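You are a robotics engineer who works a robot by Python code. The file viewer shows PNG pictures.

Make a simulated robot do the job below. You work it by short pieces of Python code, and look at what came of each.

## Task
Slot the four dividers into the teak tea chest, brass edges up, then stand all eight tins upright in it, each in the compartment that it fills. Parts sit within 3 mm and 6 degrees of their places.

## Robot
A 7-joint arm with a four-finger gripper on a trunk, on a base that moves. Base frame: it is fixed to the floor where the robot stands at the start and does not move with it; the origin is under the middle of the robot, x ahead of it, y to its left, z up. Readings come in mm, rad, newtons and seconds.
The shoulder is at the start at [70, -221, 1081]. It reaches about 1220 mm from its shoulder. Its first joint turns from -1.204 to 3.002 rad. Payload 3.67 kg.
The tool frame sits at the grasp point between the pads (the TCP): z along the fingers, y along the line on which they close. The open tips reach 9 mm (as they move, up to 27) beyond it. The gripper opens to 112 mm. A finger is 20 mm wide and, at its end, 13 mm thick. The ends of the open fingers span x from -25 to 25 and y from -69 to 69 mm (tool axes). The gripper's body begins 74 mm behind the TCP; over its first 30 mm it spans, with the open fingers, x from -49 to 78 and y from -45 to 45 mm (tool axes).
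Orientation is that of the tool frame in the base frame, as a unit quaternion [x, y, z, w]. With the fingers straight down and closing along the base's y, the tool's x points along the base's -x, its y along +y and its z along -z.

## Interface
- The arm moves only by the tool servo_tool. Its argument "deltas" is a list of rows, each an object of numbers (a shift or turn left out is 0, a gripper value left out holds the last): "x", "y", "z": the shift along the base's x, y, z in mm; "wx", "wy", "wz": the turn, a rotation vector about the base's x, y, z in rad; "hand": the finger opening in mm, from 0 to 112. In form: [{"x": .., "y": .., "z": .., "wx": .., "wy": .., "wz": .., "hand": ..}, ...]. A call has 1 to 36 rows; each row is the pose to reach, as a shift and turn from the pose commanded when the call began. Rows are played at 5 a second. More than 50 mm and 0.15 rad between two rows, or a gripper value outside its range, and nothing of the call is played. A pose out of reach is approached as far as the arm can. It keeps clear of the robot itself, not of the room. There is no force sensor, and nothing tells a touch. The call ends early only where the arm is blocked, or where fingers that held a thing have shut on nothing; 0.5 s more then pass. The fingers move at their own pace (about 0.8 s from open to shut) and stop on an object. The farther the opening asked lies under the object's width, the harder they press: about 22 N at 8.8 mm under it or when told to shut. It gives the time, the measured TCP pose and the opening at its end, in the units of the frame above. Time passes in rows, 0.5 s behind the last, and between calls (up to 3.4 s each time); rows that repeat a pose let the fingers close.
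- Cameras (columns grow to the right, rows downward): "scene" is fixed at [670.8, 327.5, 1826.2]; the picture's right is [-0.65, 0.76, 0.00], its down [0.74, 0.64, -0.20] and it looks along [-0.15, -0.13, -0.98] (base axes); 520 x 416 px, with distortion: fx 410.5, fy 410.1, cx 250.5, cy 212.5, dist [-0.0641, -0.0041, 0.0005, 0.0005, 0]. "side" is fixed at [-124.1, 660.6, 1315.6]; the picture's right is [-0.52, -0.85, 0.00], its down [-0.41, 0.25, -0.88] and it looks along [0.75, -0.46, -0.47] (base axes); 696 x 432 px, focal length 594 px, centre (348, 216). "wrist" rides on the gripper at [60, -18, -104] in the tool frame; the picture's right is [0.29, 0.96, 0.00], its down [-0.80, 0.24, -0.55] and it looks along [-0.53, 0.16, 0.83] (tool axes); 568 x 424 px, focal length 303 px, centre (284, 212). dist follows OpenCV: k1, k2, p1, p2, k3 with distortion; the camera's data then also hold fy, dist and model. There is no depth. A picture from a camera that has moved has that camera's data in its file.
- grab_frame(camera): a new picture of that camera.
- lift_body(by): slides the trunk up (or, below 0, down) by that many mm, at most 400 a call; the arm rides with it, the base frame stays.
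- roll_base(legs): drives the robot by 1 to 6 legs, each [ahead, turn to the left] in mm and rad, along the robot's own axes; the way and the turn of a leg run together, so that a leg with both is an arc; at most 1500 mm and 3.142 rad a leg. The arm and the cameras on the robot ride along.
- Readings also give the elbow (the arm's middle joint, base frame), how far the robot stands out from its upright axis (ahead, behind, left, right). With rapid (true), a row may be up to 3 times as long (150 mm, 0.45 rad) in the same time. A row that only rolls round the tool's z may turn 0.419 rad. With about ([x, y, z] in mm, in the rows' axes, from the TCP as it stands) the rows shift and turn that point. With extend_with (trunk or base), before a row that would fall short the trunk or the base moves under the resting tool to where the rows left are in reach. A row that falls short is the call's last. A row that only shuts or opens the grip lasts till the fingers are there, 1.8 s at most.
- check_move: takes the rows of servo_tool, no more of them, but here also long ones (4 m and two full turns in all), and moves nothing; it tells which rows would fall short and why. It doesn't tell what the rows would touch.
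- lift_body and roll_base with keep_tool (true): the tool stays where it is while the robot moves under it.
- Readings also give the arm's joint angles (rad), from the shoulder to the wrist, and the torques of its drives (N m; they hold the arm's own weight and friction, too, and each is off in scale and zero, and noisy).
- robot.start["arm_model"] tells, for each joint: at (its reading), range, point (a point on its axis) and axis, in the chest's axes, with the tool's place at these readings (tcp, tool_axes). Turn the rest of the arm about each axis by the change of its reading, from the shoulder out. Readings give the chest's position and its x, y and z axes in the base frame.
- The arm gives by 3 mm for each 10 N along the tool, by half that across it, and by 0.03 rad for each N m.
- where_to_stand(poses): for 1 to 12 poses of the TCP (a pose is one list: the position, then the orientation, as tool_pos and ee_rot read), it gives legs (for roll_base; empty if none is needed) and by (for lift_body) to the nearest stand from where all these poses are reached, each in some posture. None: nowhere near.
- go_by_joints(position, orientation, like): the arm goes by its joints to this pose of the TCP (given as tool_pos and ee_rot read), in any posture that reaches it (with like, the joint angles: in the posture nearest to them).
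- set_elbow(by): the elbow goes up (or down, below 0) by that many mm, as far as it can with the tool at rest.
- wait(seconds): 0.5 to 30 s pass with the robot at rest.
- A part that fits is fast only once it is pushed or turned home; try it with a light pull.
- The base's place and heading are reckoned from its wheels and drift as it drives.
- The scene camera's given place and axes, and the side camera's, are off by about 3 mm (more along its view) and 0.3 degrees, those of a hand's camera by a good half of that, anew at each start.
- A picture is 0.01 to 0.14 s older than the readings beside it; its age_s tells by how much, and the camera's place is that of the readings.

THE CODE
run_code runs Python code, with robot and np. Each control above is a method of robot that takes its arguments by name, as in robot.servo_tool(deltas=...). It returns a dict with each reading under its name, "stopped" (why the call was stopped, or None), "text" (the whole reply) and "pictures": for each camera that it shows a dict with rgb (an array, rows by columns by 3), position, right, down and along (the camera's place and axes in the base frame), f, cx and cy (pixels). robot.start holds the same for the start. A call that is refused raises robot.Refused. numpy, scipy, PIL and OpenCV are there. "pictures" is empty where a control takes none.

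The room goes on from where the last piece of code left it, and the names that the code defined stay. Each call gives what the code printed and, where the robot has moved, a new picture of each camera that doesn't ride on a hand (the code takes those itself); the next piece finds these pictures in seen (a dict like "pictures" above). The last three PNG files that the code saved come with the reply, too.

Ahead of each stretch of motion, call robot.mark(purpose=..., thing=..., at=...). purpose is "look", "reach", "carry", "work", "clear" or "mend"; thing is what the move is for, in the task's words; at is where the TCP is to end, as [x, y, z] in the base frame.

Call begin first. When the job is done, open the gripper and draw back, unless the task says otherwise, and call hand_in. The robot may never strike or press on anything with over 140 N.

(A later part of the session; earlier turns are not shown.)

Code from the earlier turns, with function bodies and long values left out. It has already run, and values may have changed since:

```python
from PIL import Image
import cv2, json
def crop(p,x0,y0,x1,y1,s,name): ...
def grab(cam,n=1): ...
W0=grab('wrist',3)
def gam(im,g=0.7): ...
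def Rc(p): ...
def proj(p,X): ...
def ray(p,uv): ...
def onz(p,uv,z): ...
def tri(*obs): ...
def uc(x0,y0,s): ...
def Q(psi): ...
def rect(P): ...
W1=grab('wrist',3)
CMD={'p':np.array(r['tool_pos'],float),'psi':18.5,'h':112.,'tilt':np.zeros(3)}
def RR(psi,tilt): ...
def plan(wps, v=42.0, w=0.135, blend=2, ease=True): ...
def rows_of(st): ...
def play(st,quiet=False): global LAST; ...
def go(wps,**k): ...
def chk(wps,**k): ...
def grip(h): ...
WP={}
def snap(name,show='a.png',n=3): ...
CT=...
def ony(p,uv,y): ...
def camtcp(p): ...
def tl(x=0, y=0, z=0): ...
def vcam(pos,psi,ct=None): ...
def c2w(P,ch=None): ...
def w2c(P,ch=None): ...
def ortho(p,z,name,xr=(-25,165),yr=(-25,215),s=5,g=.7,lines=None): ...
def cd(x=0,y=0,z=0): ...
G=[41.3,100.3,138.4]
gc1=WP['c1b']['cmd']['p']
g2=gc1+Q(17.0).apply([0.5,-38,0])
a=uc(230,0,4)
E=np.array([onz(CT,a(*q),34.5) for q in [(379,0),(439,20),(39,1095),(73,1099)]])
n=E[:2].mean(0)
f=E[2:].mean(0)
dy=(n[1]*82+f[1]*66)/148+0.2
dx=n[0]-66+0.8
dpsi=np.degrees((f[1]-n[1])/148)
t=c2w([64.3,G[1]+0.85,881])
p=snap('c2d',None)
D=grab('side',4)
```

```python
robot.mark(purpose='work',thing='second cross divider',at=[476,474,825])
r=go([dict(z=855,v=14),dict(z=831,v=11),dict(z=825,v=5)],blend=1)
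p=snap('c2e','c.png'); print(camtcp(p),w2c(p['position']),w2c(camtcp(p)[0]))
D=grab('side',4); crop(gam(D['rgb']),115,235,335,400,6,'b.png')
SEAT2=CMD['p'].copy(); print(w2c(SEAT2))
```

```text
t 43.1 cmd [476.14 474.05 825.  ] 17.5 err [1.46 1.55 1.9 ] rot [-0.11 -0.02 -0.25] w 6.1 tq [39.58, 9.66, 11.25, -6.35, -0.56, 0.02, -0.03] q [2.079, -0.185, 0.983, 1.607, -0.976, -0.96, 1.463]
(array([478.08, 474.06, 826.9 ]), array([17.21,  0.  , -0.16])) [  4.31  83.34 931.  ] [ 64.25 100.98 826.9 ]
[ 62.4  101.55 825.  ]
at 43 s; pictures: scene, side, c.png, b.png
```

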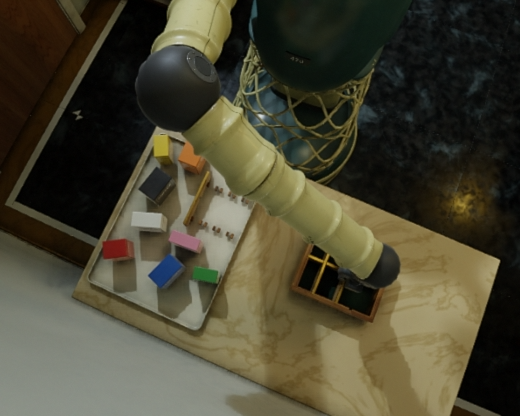

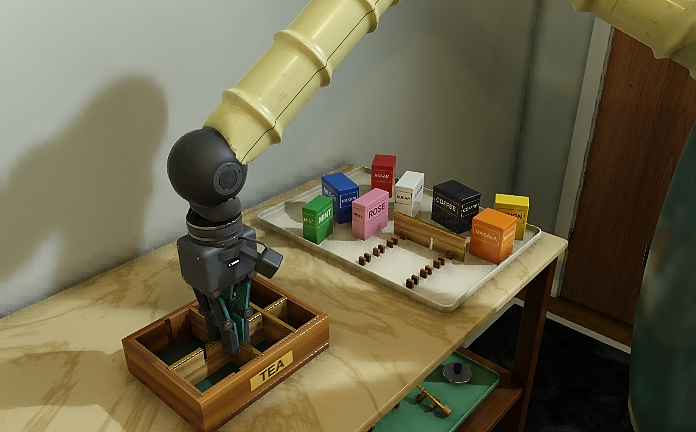

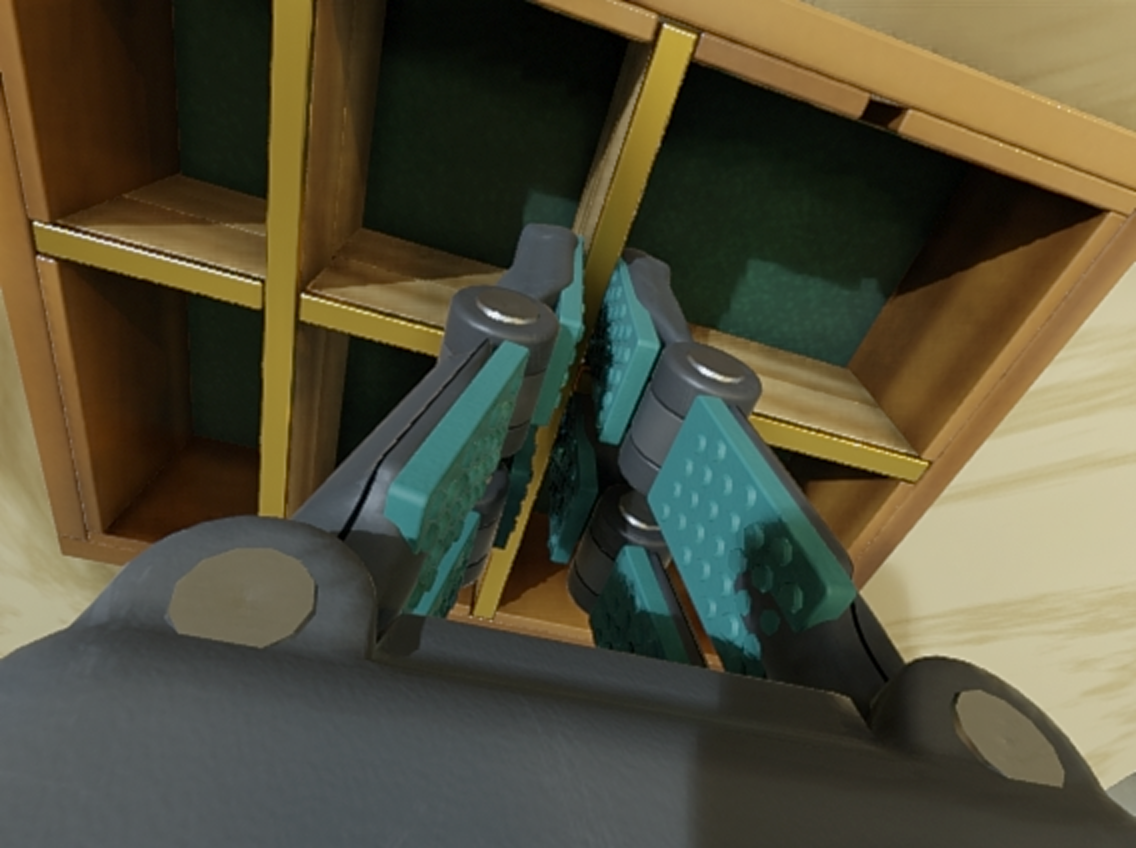

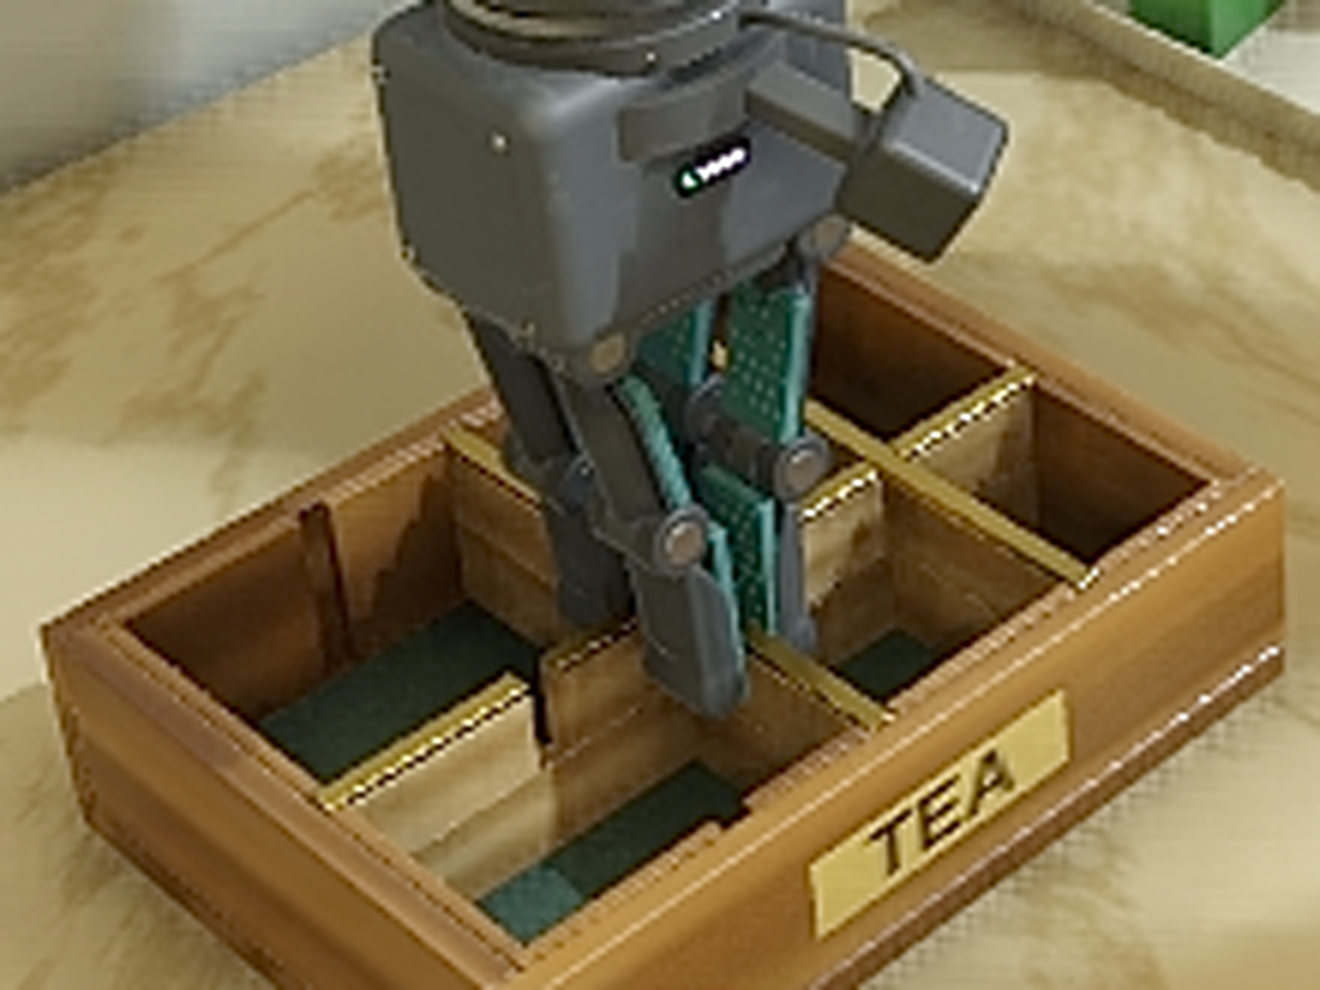

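```python
robot.mark(purpose='clear',thing='second cross divider',at=[476,474,870])
r=grip(22)
gc2=WP['c2b']['cmd']['p']
g3=gc2+Q(17.0).apply([-1.5,-38,0]); g3[2]=846
robot.mark(purpose='reach',thing='third cross divider',at=[g3[0],g3[1],822])
r=go([dict(z=880,v=30),dict(p=[g3[0],g3[1],884],psi=17.0),dict(p=g3,v=20)],blend=1.6)
p=snap('c3a'); print(camtcp(p))
crop(gam(p['rgb']),230,0,400,290,4,'c.png')
```

```text
t 43.8 cmd [476.14 474.05 825.  ] 17.5 err [ 1.96  0.25 -1.5 ] rot [-0.02  0.11 -0.25] w 21.9 tq [43.54, 10.43, 13.99, -7.45, -0.22, -0.04, -0.05] q [2.075, -0.185, 0.979, 1.609, -0.979, -0.955, 1.464]
t 48.0 cmd [568.72  60.72 846.  ] 17.0 err [-0.82  2.68 -0.2 ] rot [ 0.03 -0.23 -0.09] w 21.9 tq [36.92, -8.71, 13.2, -3.75, -0.23, -0.01, -0.12] q [2.323, 0.534, 0.658, 2.25, -1.271, -0.859, 1.332]
(array([569.05,  62.69, 845.48]), array([16.83, -0.24, -0.06]))
at 48 s; pictures: scene, side, a.png, c.png
```

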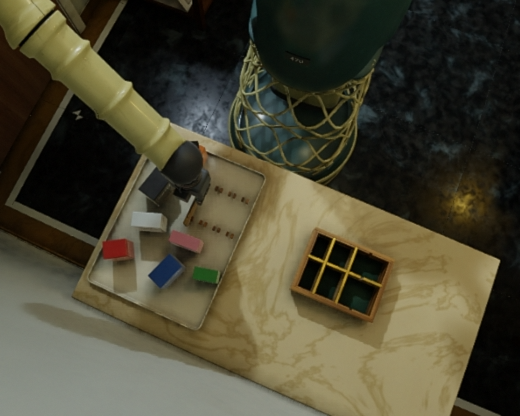

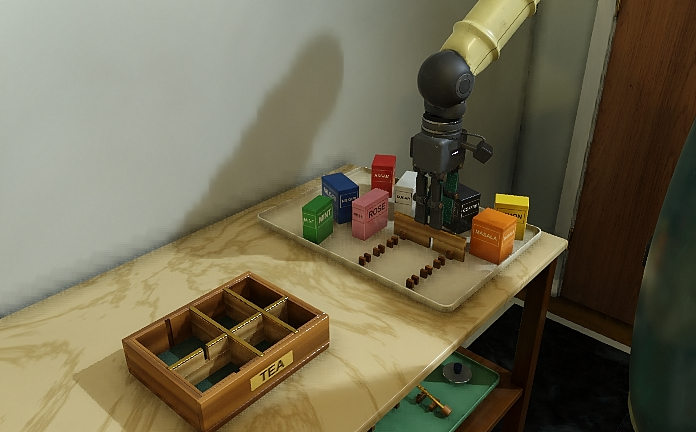

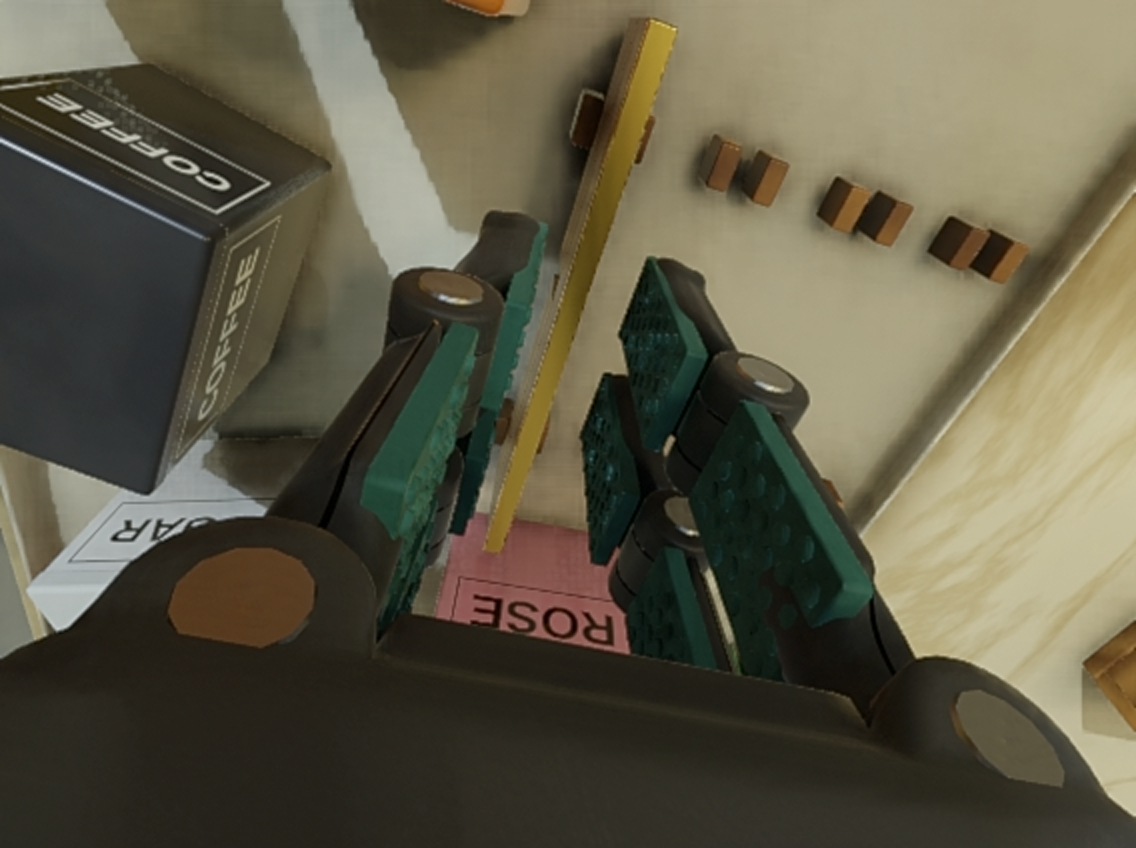

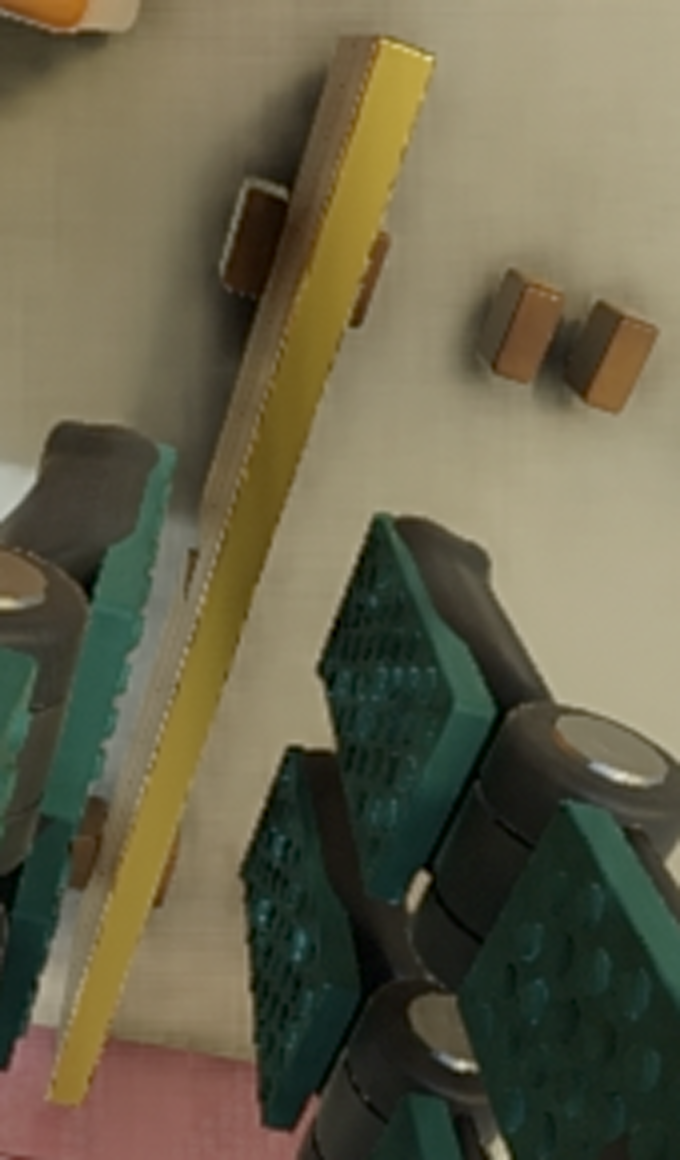

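```python
a=uc(230,0,4)
E=np.array([onz(CT,a(*q),34.5) for q in [(378,37),(436,57),(48,1101),(81,1107)]]); print(E)
n=E[:2].mean(0); f=E[2:].mean(0)
dy=(n[1]*82+f[1]*66)/148+0.5; dx=n[0]-65.8; dpsi=np.degrees((f[1]-n[1])/148); print(dx,dy,dpsi)
r=go([dict(d=tl(dx,dy,24),psi=CMD['psi']+dpsi*.7,v=22)],blend=1.2)
r=grip(0)
p=snap('c3b',None)
t=c2w([64.0,G[2]+1.2,881])
robot.mark(purpose='carry',thing='third cross divider',at=[t[0],t[1],826])
r=go([dict(z=905,v=35),dict(p=t+[0,0,22],psi=17.5),dict(p=t,v=16)])
p=snap('c3c',None); print(camtcp(p),w2c(p['position']),w2c(camtcp(p)[0]))
ortho(p,815.7,'a.png')
D=grab('side',4); crop(gam(D['rgb']),115,235,335,400,6,'b.png')
crop(np.hstack([gam(WP[k]['rgb'])[0:320,225:370] for k in('c1c','c3c')]),0,0,290,320,4,'c.png')
```

```text
[[ 64.77  -3.35  34.5 ]
 [ 64.88   2.53  34.5 ]
 [-82.29  -3.12  34.5 ]
 [-82.09   2.22  34.5 ]]
-0.9712965175303196 0.07337967195016609 -0.015513392833330574
t 49.1 cmd [569.63  61.07 822.  ] 16.99 err [ 0.37  1.93 -0.8 ] rot [ 0.03 -0.23 -0.08] w 21.9 tq [37.23, -8.29, 12.83, -3.3, -0.19, -0.07, -0.12] q [2.292, 0.511, 0.63, 2.243, -1.312, -0.819, 1.358]
t 49.6 cmd [569.63  61.07 822.  ] 16.99 err [ 0.67  1.73 -1.  ] rot [ 0.03 -0.23 -0.08] w 6.2 tq [37.29, -7.86, 12.91, -3.61, -0.12, -0.11, -0.12] q [2.292, 0.511, 0.63, 2.243, -1.312, -0.817, 1.356]
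t 54.1 cmd [466.36 510.86 881.  ] 17.5 err [ 0.24  3.04 -1.6 ] rot [-0.02  0.11 -0.14] w 6.2 tq [43.27, 13.27, 14.09, -8.38, -0.16, -0.08, -0.07] q [2.114, -0.218, 1.044, 1.522, -0.911, -1.04, 1.428]
(array([468.06, 513.25, 879.92]), array([17.23,  0.12,  0.05])) [  6.5 123.3 984. ] [ 66.33 141.38 879.92]
at 54 s; pictures: scene, side, a.png, b.png, c.png
```

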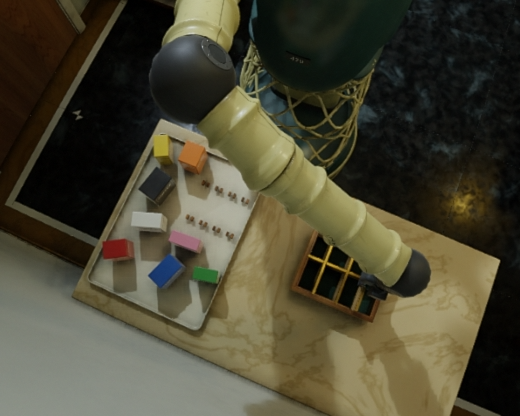

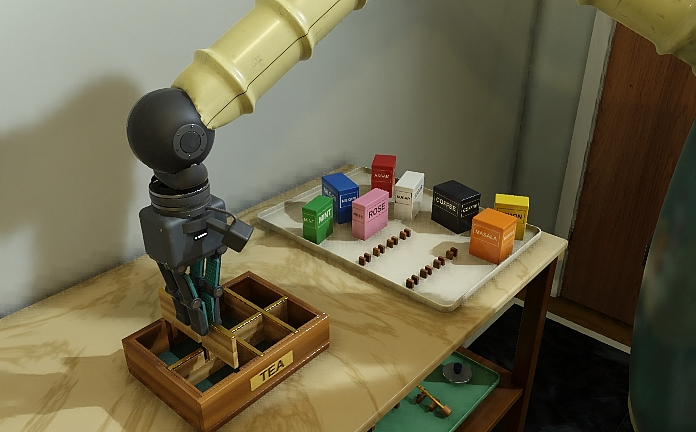

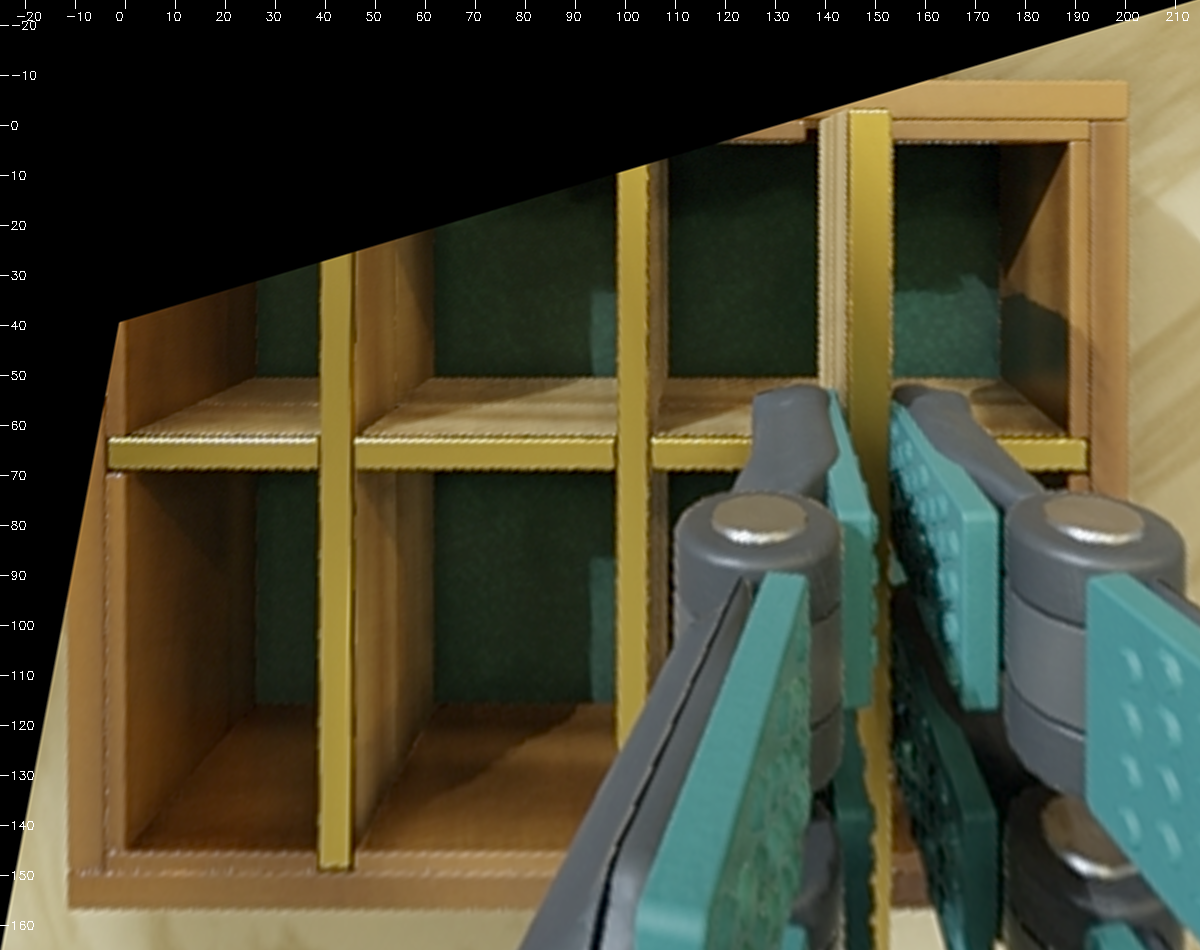

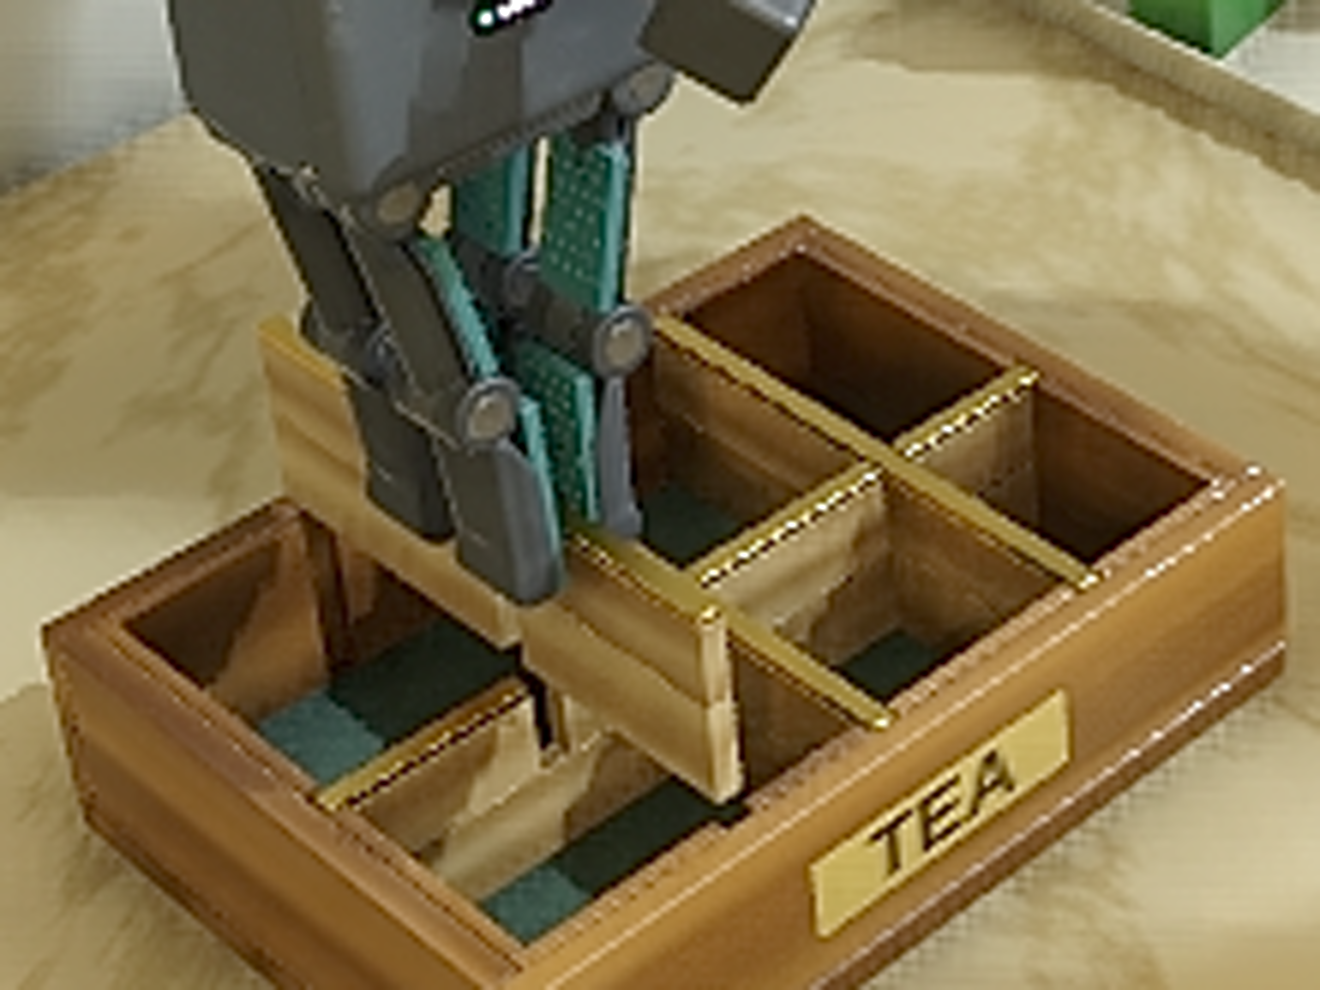

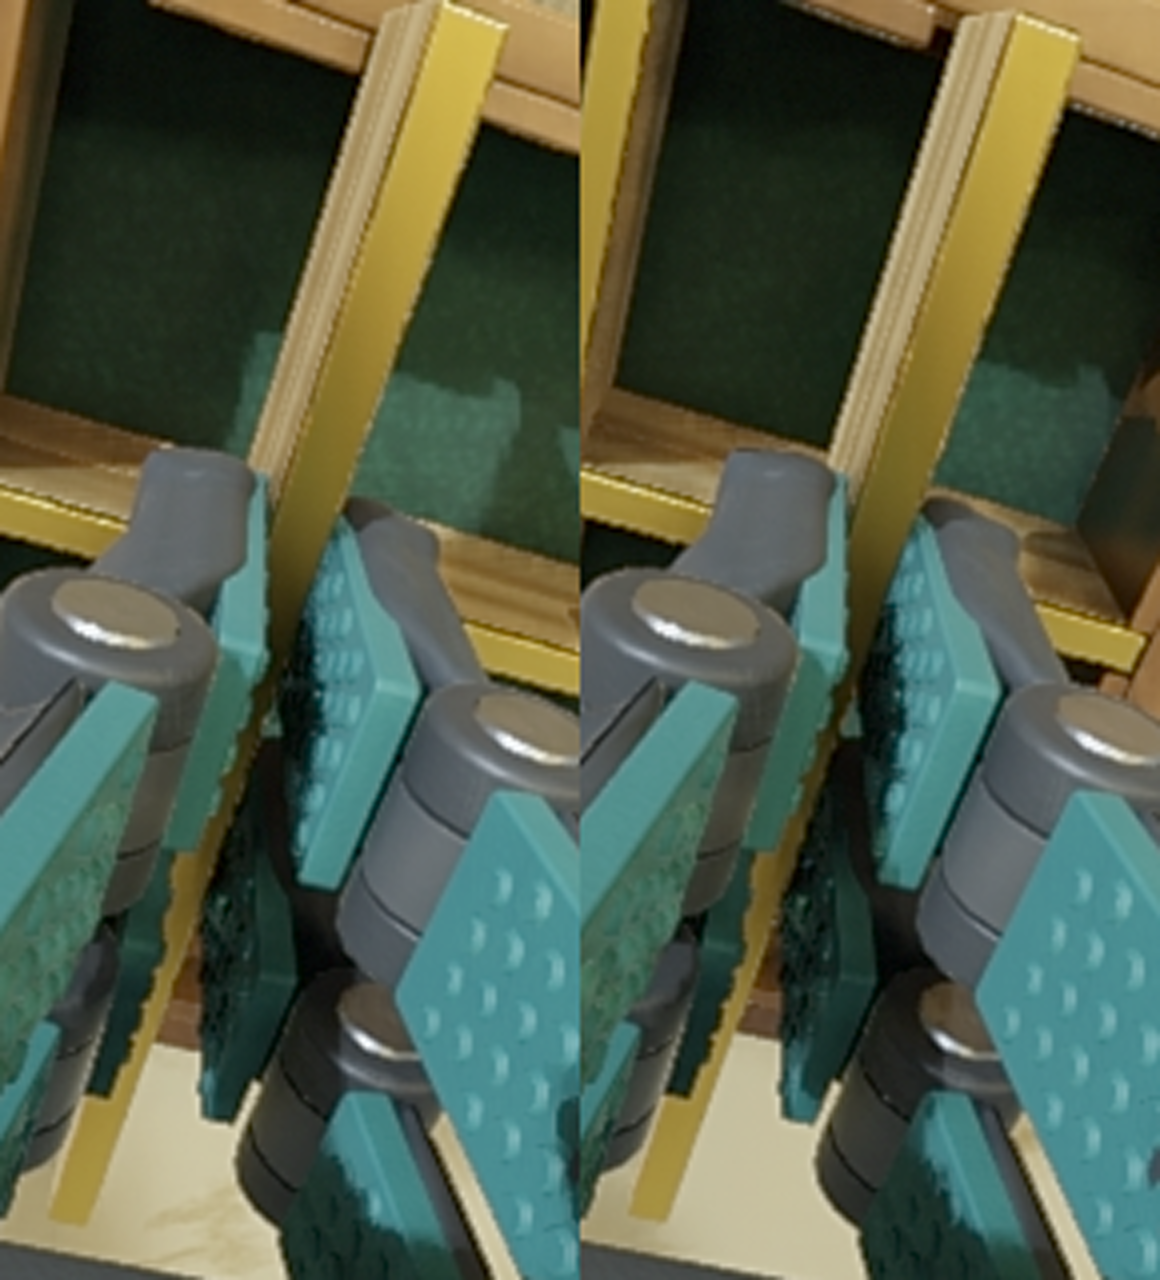

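```python
r=go([dict(d=cd(0.1,-1.3,-2),n=1.5),dict(d=[0,0,-10],v=5)],blend=1)
p=snap('c3d',None); print(camtcp(p),w2c(p['position']),w2c(camtcp(p)[0]))
ortho(p,815.7,'a.png')
D=grab('side',4); crop(gam(D['rgb']),115,235,335,400,6,'b.png')
S1=grab('scene',4)
```

```text
t 55.4 cmd [466.84 509.65 869.  ] 17.5 err [ 1.26  2.65 -0.6 ] rot [ 0.1   0.13 -0.14] w 6.2 tq [43.58, 12.57, 14.49, -8.55, -0.15, -0.06, -0.03] q [2.105, -0.223, 1.03, 1.525, -0.915, -1.025, 1.429]
(array([468.08, 510.85, 867.55]), array([17.33,  0.13,  0.11])) [  5.82 120.79 971.6 ] [ 65.64 139.08 867.55]
at 55 s; pictures: scene, side, a.png, b.png
```

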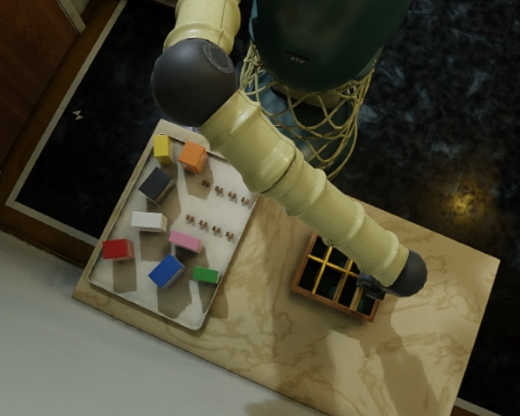

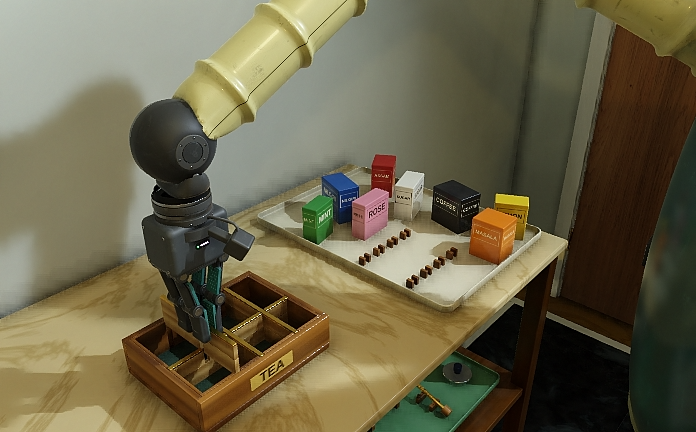

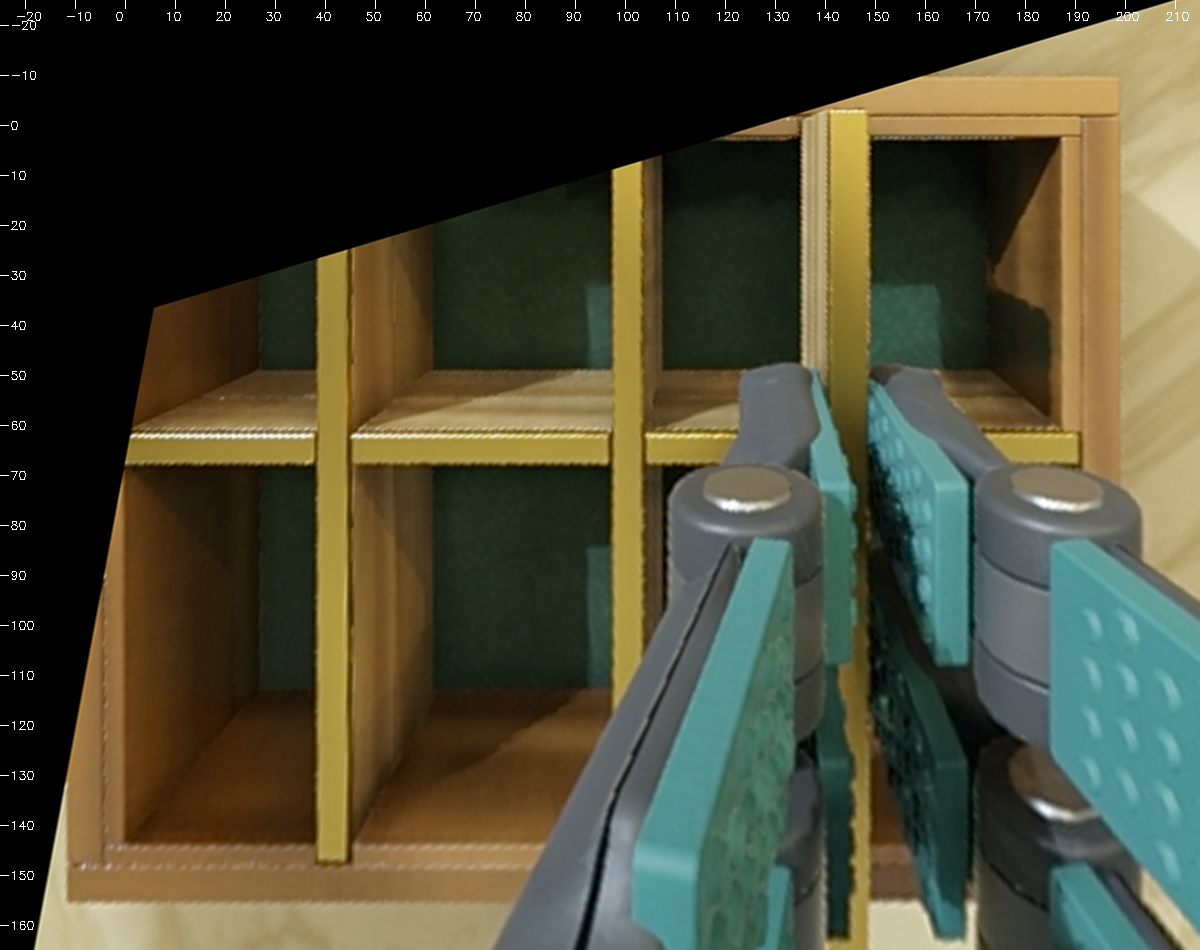

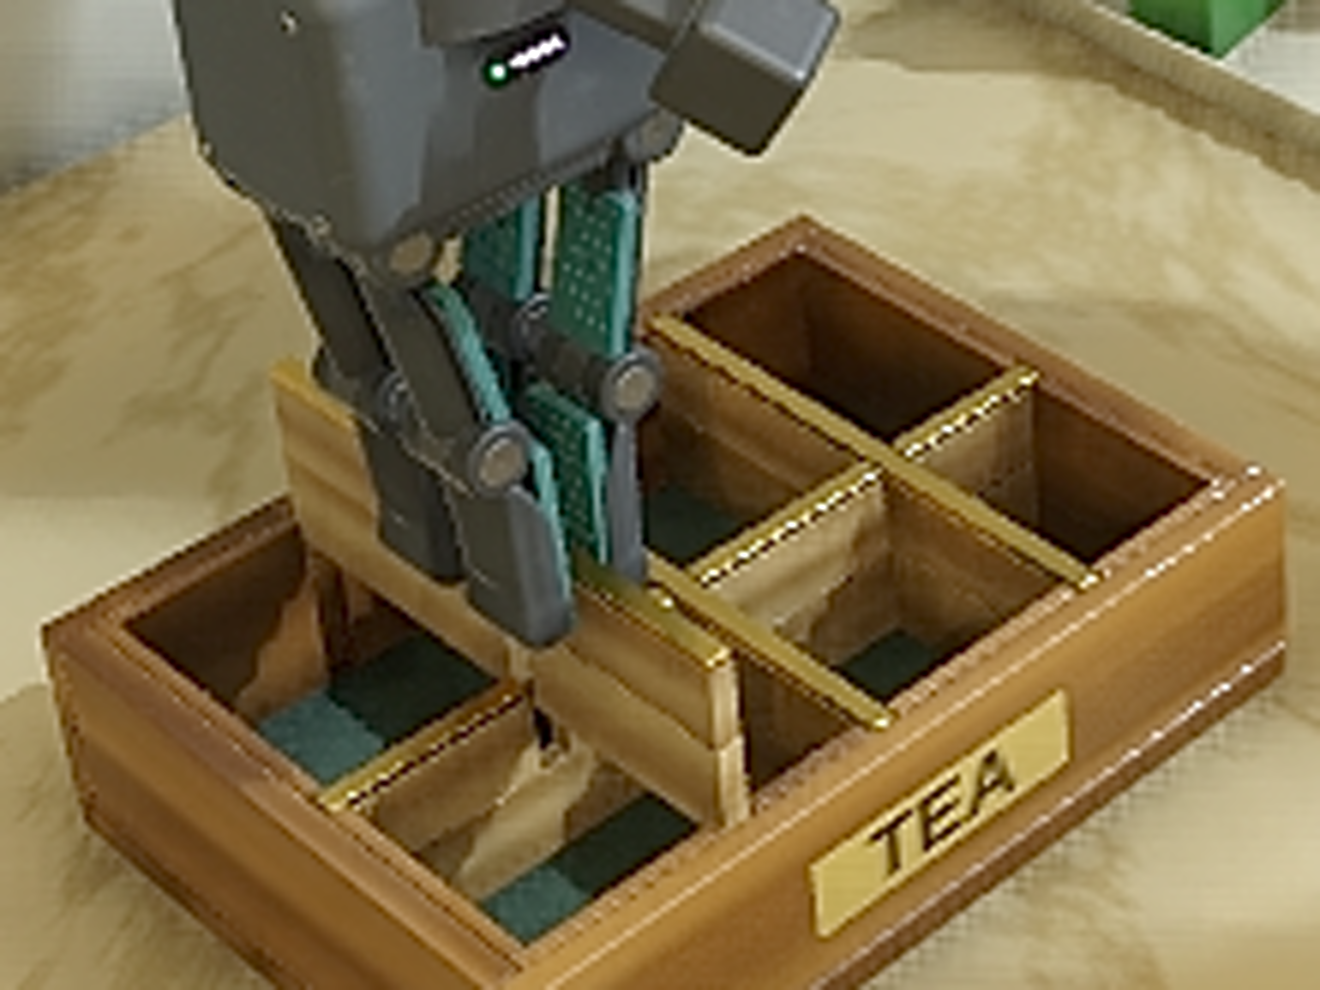

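```python
robot.mark(purpose='work',thing='third cross divider',at=[466.8,509.6,825])
r=go([dict(d=cd(-.2,0,-14),v=14),dict(z=831,v=11),dict(z=825,v=5)],blend=1)
p=snap('c3e','c.png'); print(camtcp(p),w2c(p['position']),w2c(camtcp(p)[0]))
D1=grab('side',5); crop(gam(D1['rgb'],.8),290,145,540,275,5,'b.png')
SEAT3=CMD['p'].copy(); print(w2c(SEAT3))
crop(gam(W1['rgb'],.9),160,15,450,215,4,'a.png')
```

```text
t 57.0 cmd [466.65 509.59 825.  ] 17.5 err [-0.35  2.81  2.1 ] rot [ 0.21  0.15 -0.25] w 6.2 tq [38.9, 9.88, 10.93, -6.1, -0.09, -0.23, -0.15] q [2.063, -0.246, 0.991, 1.524, -0.948, -0.977, 1.449]
(array([466.99, 510.87, 826.53]), array([17.19,  0.06,  0.14])) [  4.61 121.27 930.5 ] [ 64.61 139.43 826.53]
[ 63.9 138.3 825. ]
at 57 s; pictures: scene, side, c.png, b.png, a.png
```

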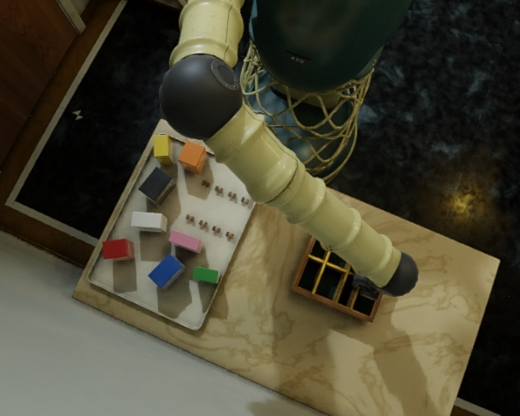

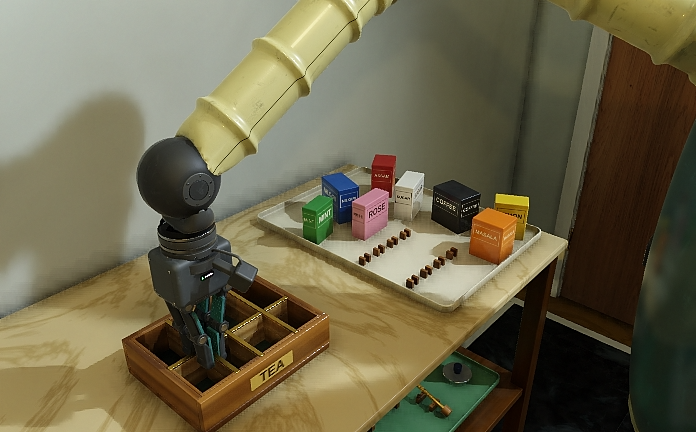

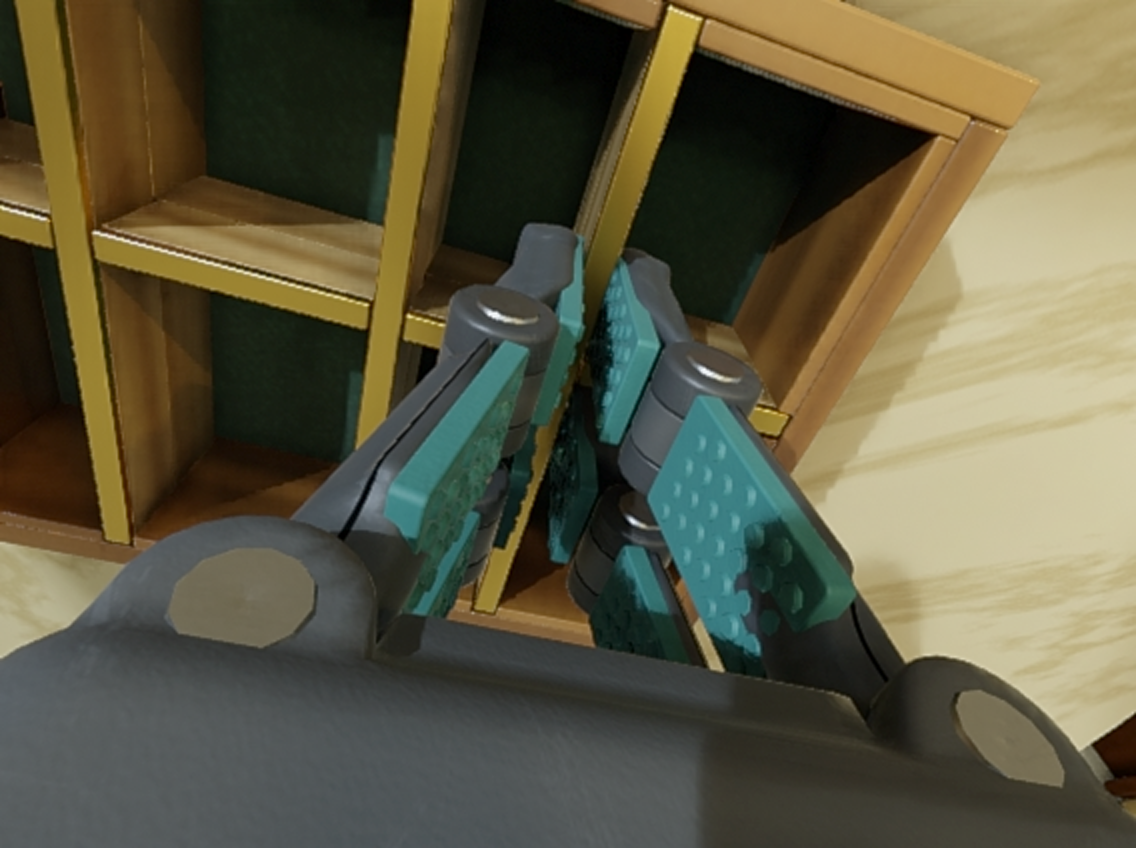

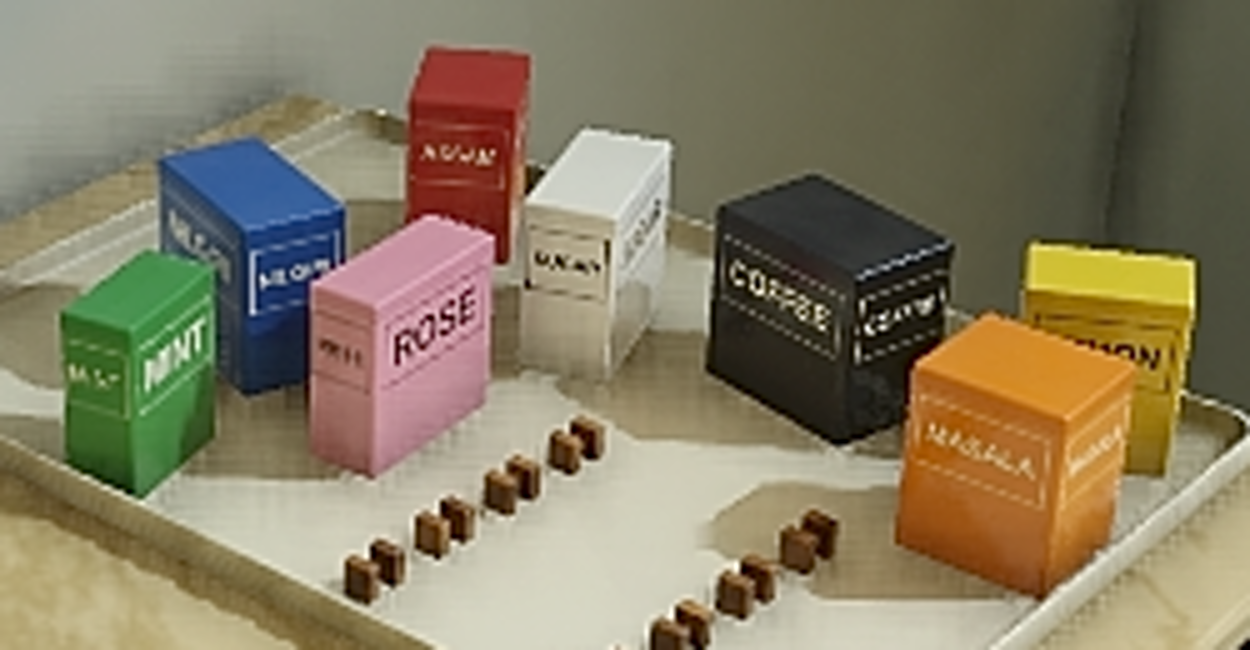

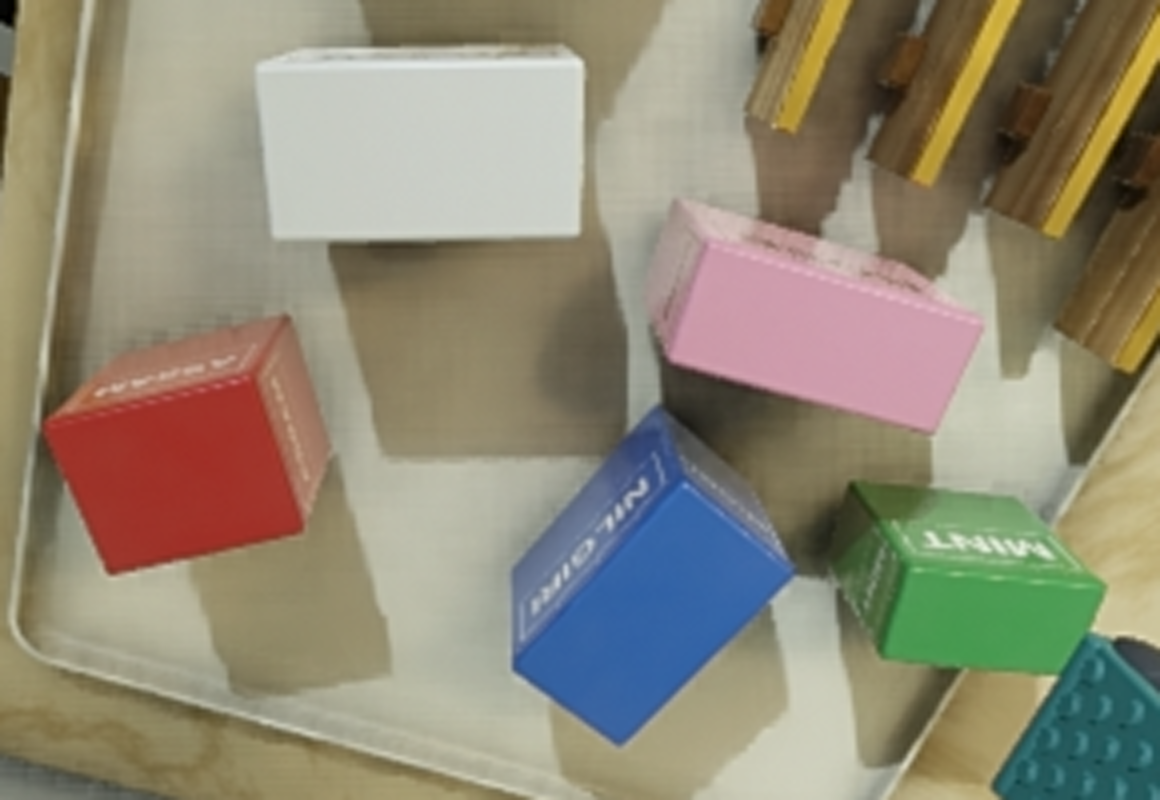

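```python
a=uc(160,15,4)
tp={'white':[(256,64),(584,56),(580,235),(273,240)],'red':[(43,425),(253,371),(303,533),(109,575)],'pink':[(708,234),(984,319),(933,435),(667,360)],'blue':[(684,476),(795,570),(621,747),(511,667)],'green':[(906,559),(1108,584),(1059,674),(880,657)]}
for k,v in tp.items(): print(k,*rect([onz(W1,a(*q),838) for q in v]))
print('black',*rect([onz(W0,np.array(q)/2,838) for q in [(925,9),(1026,38),(936,205),(843,181)]]))
def height(p,top,bot,z0=764.5):
    B=onz(p,bot,z0); zs=np.arange(800,870,.1); e=np.linalg.norm(proj(p,np.c_[np.tile(B[:2],(len(zs),1)),zs])-top,axis=1); return B,round(zs[e.argmin()]-z0,1),e.min().round(2)
b=uc(290,145,5)
for k,t_,b_ in [('pink',(376,310),(374,478)),('green',(134,322),(137,497)),('blue',(241,223),(245,395)),('white',(613,220),(607,382)),('black',(853,272),(840,446)),('orange',(1057,420),(1040,597)),('red',(513,107),(510,262)),('yellow',(1189,305),(1167,473))]:
    print(k,*height(D1,b(*t_),b(*b_),763))
p=WP['c3a']; print(height(p,(214/2,236/2),(331/2,165/2)),height(p,(150/2,495/2),(268/2,363/2)))
print(height(WP['w2'],(65/2,341/2),(165/2,274/2)),height(WP['w2'],(187/2,424/2),(258/2,347/2)))
# finger tip depth vs opening
for uv,y in [((657,261),12.95),((654,259),12),((648,257),11),((864,350),56.2)]: print(ony(CT,np.array(uv)/2,y-.4))
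```

```text
white [701.06  14.96] 72.6 126.4 36.1 35.8
red [802.86   4.31] 56.6 138.5 43.2 47.7
pink [678.02 118.91] 72.5 110.1 29.7 21.5
blue [762.38 132.21] 42.7 86.3 72.6 -2.9
green [706.96 210.11] 55.6 118.7 29.5 27.3
black [620.12 -31.5 ] 49.6 94.0 71.8 3.5
pink [654.63 149.65 763.  ] 69.0 0.12
green [687.86 229.85 763.  ] 71.2 0.4
blue [732.66 158.09 763.  ] 73.1 0.52
white [668.77  33.55 763.  ] 69.3 0.67
black [584.05 -10.71 763.  ] 72.1 0.93
orange [469.61  -1.14 763.  ] 68.9 1.63
red [773.24   5.75 763.  ] 70.2 0.62
yellow [506.66 -99.76 763.  ] 68.8 1.05
(array([583.16,  -9.39, 764.5 ]), np.float64(68.3), np.float64(0.35)) (array([656.01,  -3.77, 764.5 ]), np.float64(70.0), np.float64(0.88))
(array([667.01,  33.94, 764.5 ]), np.float64(67.4), np.float64(1.69)) (array([679.13,  81.58, 764.5 ]), np.float64(67.7), np.float64(0.77))
[24.54 12.55 23.16]
[24.98 11.6  22.4 ]
[24.55 10.6  24.07]
[23.92 55.8   7.09]
at 57 s; pictures: none, as the robot has not moved
```

```python
TIN={'pink':dict(c=(678.0,119.8),ax=110.6,l=73,w=29.2,row=1,col=2),'white':dict(c=(701.3,15.1),ax=126.5,l=73,w=35.5,row=1,col=0),
'black':dict(c=(620,-30.5),ax=3.6,l=73,w=49.8,row=1,col=1),'blue':dict(c=(763,134),ax=-3.3,l=73,w=43,row=1,col=3),
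'orange':dict(c=(502,-15),ax=17.6,l=56.8,w=49.8,row=0,col=1),'red':dict(c=(804.5,4.6),ax=138,l=56.8,w=43,row=0,col=3),
'yellow':dict(c=(537,-89.5),ax=44.8,l=56.8,w=35.5,row=0,col=0),'green':dict(c=(707,212.5),ax=119,l=56.8,w=29.2,row=0,col=2)}
NAME=dict(pink='ROSE tin',white='SUGAR tin',black='COFFEE tin',blue='NILGIRI tin',orange='MASALA tin',red='ASSAM tin',yellow='LEMON tin',green='MINT tin')
ROWX=[29.9,103.8]; COLY=[19.25,70.9,119.35,164.35]
def tortho(p,z,name,xr=(-60,66),yr=(-70,70),s=7,g=.75,lines=None):
    Y,X=np.meshgrid(yr[0]+(np.arange((yr[1]-yr[0])*s)+.5)/s,xr[1]-(np.arange((xr[1]-xr[0])*s)+.5)/s)
    uv=proj(CT,np.stack([X.ravel(),Y.ravel(),np.full(X.size,z)],1)).reshape(*X.shape,2).astype(np.float32)-.5
    im=cv2.remap(gam(p['rgb'],g),uv[...,0],uv[...,1],cv2.INTER_CUBIC)
    for x in range(int(np.ceil(xr[0]/10))*10,xr[1],10):
        v=int((xr[1]-x)*s); cv2.line(im,(0,v),(8,v),(255,255,255)); cv2.putText(im,str(x),(10,v+4),0,.4,(255,255,255))
    for y in range(int(np.ceil(yr[0]/10))*10,yr[1],10):
        u=int((y-yr[0])*s); cv2.line(im,(u,0),(u,8),(255,255,255)); cv2.putText(im,str(y),(u-10,20),0,.4,(255,255,255))
    for q in lines if lines is not None else []:
        cv2.drawMarker(im,(int((q[1]-yr[0])*s),int((xr[1]-q[0])*s)),(0,255,255),cv2.MARKER_CROSS,9,1)
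    if name: Image.fromarray(im).save(name)
    return im
def tpx(c,r): return np.array([66-r/7,c/7-70])
def corners(lx,ly,x=0,y=0): return np.array([[x+lx/2,y-ly/2],[x+lx/2,y+ly/2],[x-lx/2,y+ly/2],[x-lx/2,y-ly/2]])
def dims(k,mode): T=TIN[k]; return (T['l'],T['w']) if mode=='N' else (T['w'],T['l'])
def approach(k,psi,mode,zc=890,extra=14,dry=False):
    T=TIN[k]; T['mode']=mode; lx,ly=dims(k,mode); c=np.array(T['c'])-[1.0,1.0]
    wps=[dict(z=zc,v=32),dict(p=[c[0],c[1],zc+8],psi=psi,h=ly+extra),dict(p=[c[0],c[1],874],v=18)]
    if dry: return chk(wps,blend=1.6)
    robot.mark(purpose='reach',thing=NAME[k],at=[c[0],c[1],845])
    go(wps,blend=1.6)
    p=snap(k+'a'); print(camtcp(p))
    tortho(p,38,'b.png',lines=corners(lx,ly))
print(approach('pink',-69.4,'N',dry=True)); print(approach('pink',110.6,'N',dry=True))
robot.mark(purpose='clear',thing='third cross divider',at=[466.7,509.6,880])
r=grip(22)
approach('pink',110.6,'N')
```

```text
every row is in reach
every row is in reach
t 57.8 cmd [466.65 509.59 825.  ] 17.5 err [-0.25  1.81 -1.9 ] rot [ 0.21  0.15 -0.25] w 22.1 tq [43.9, 12.41, 14.11, -7.85, -0.14, -0.04, -0.1] q [2.061, -0.248, 0.988, 1.527, -0.949, -0.972, 1.452]
t 62.0 cmd [677.  118.8 874. ] 110.6 err [ 0.   3.  -2.6] rot [-0.07 -0.09 -0.24] w 43.2 tq [43.06, -7.35, 17.91, -3.79, -0.2, -0.08, -0.08] q [2.056, 0.614, 0.99, 1.951, -1.293, -1.175, -0.438]
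(array([677.46, 120.57, 870.26]), array([110.38,  -0.12,   0.05]))
at 62 s; pictures: scene, side, a.png, b.png
```

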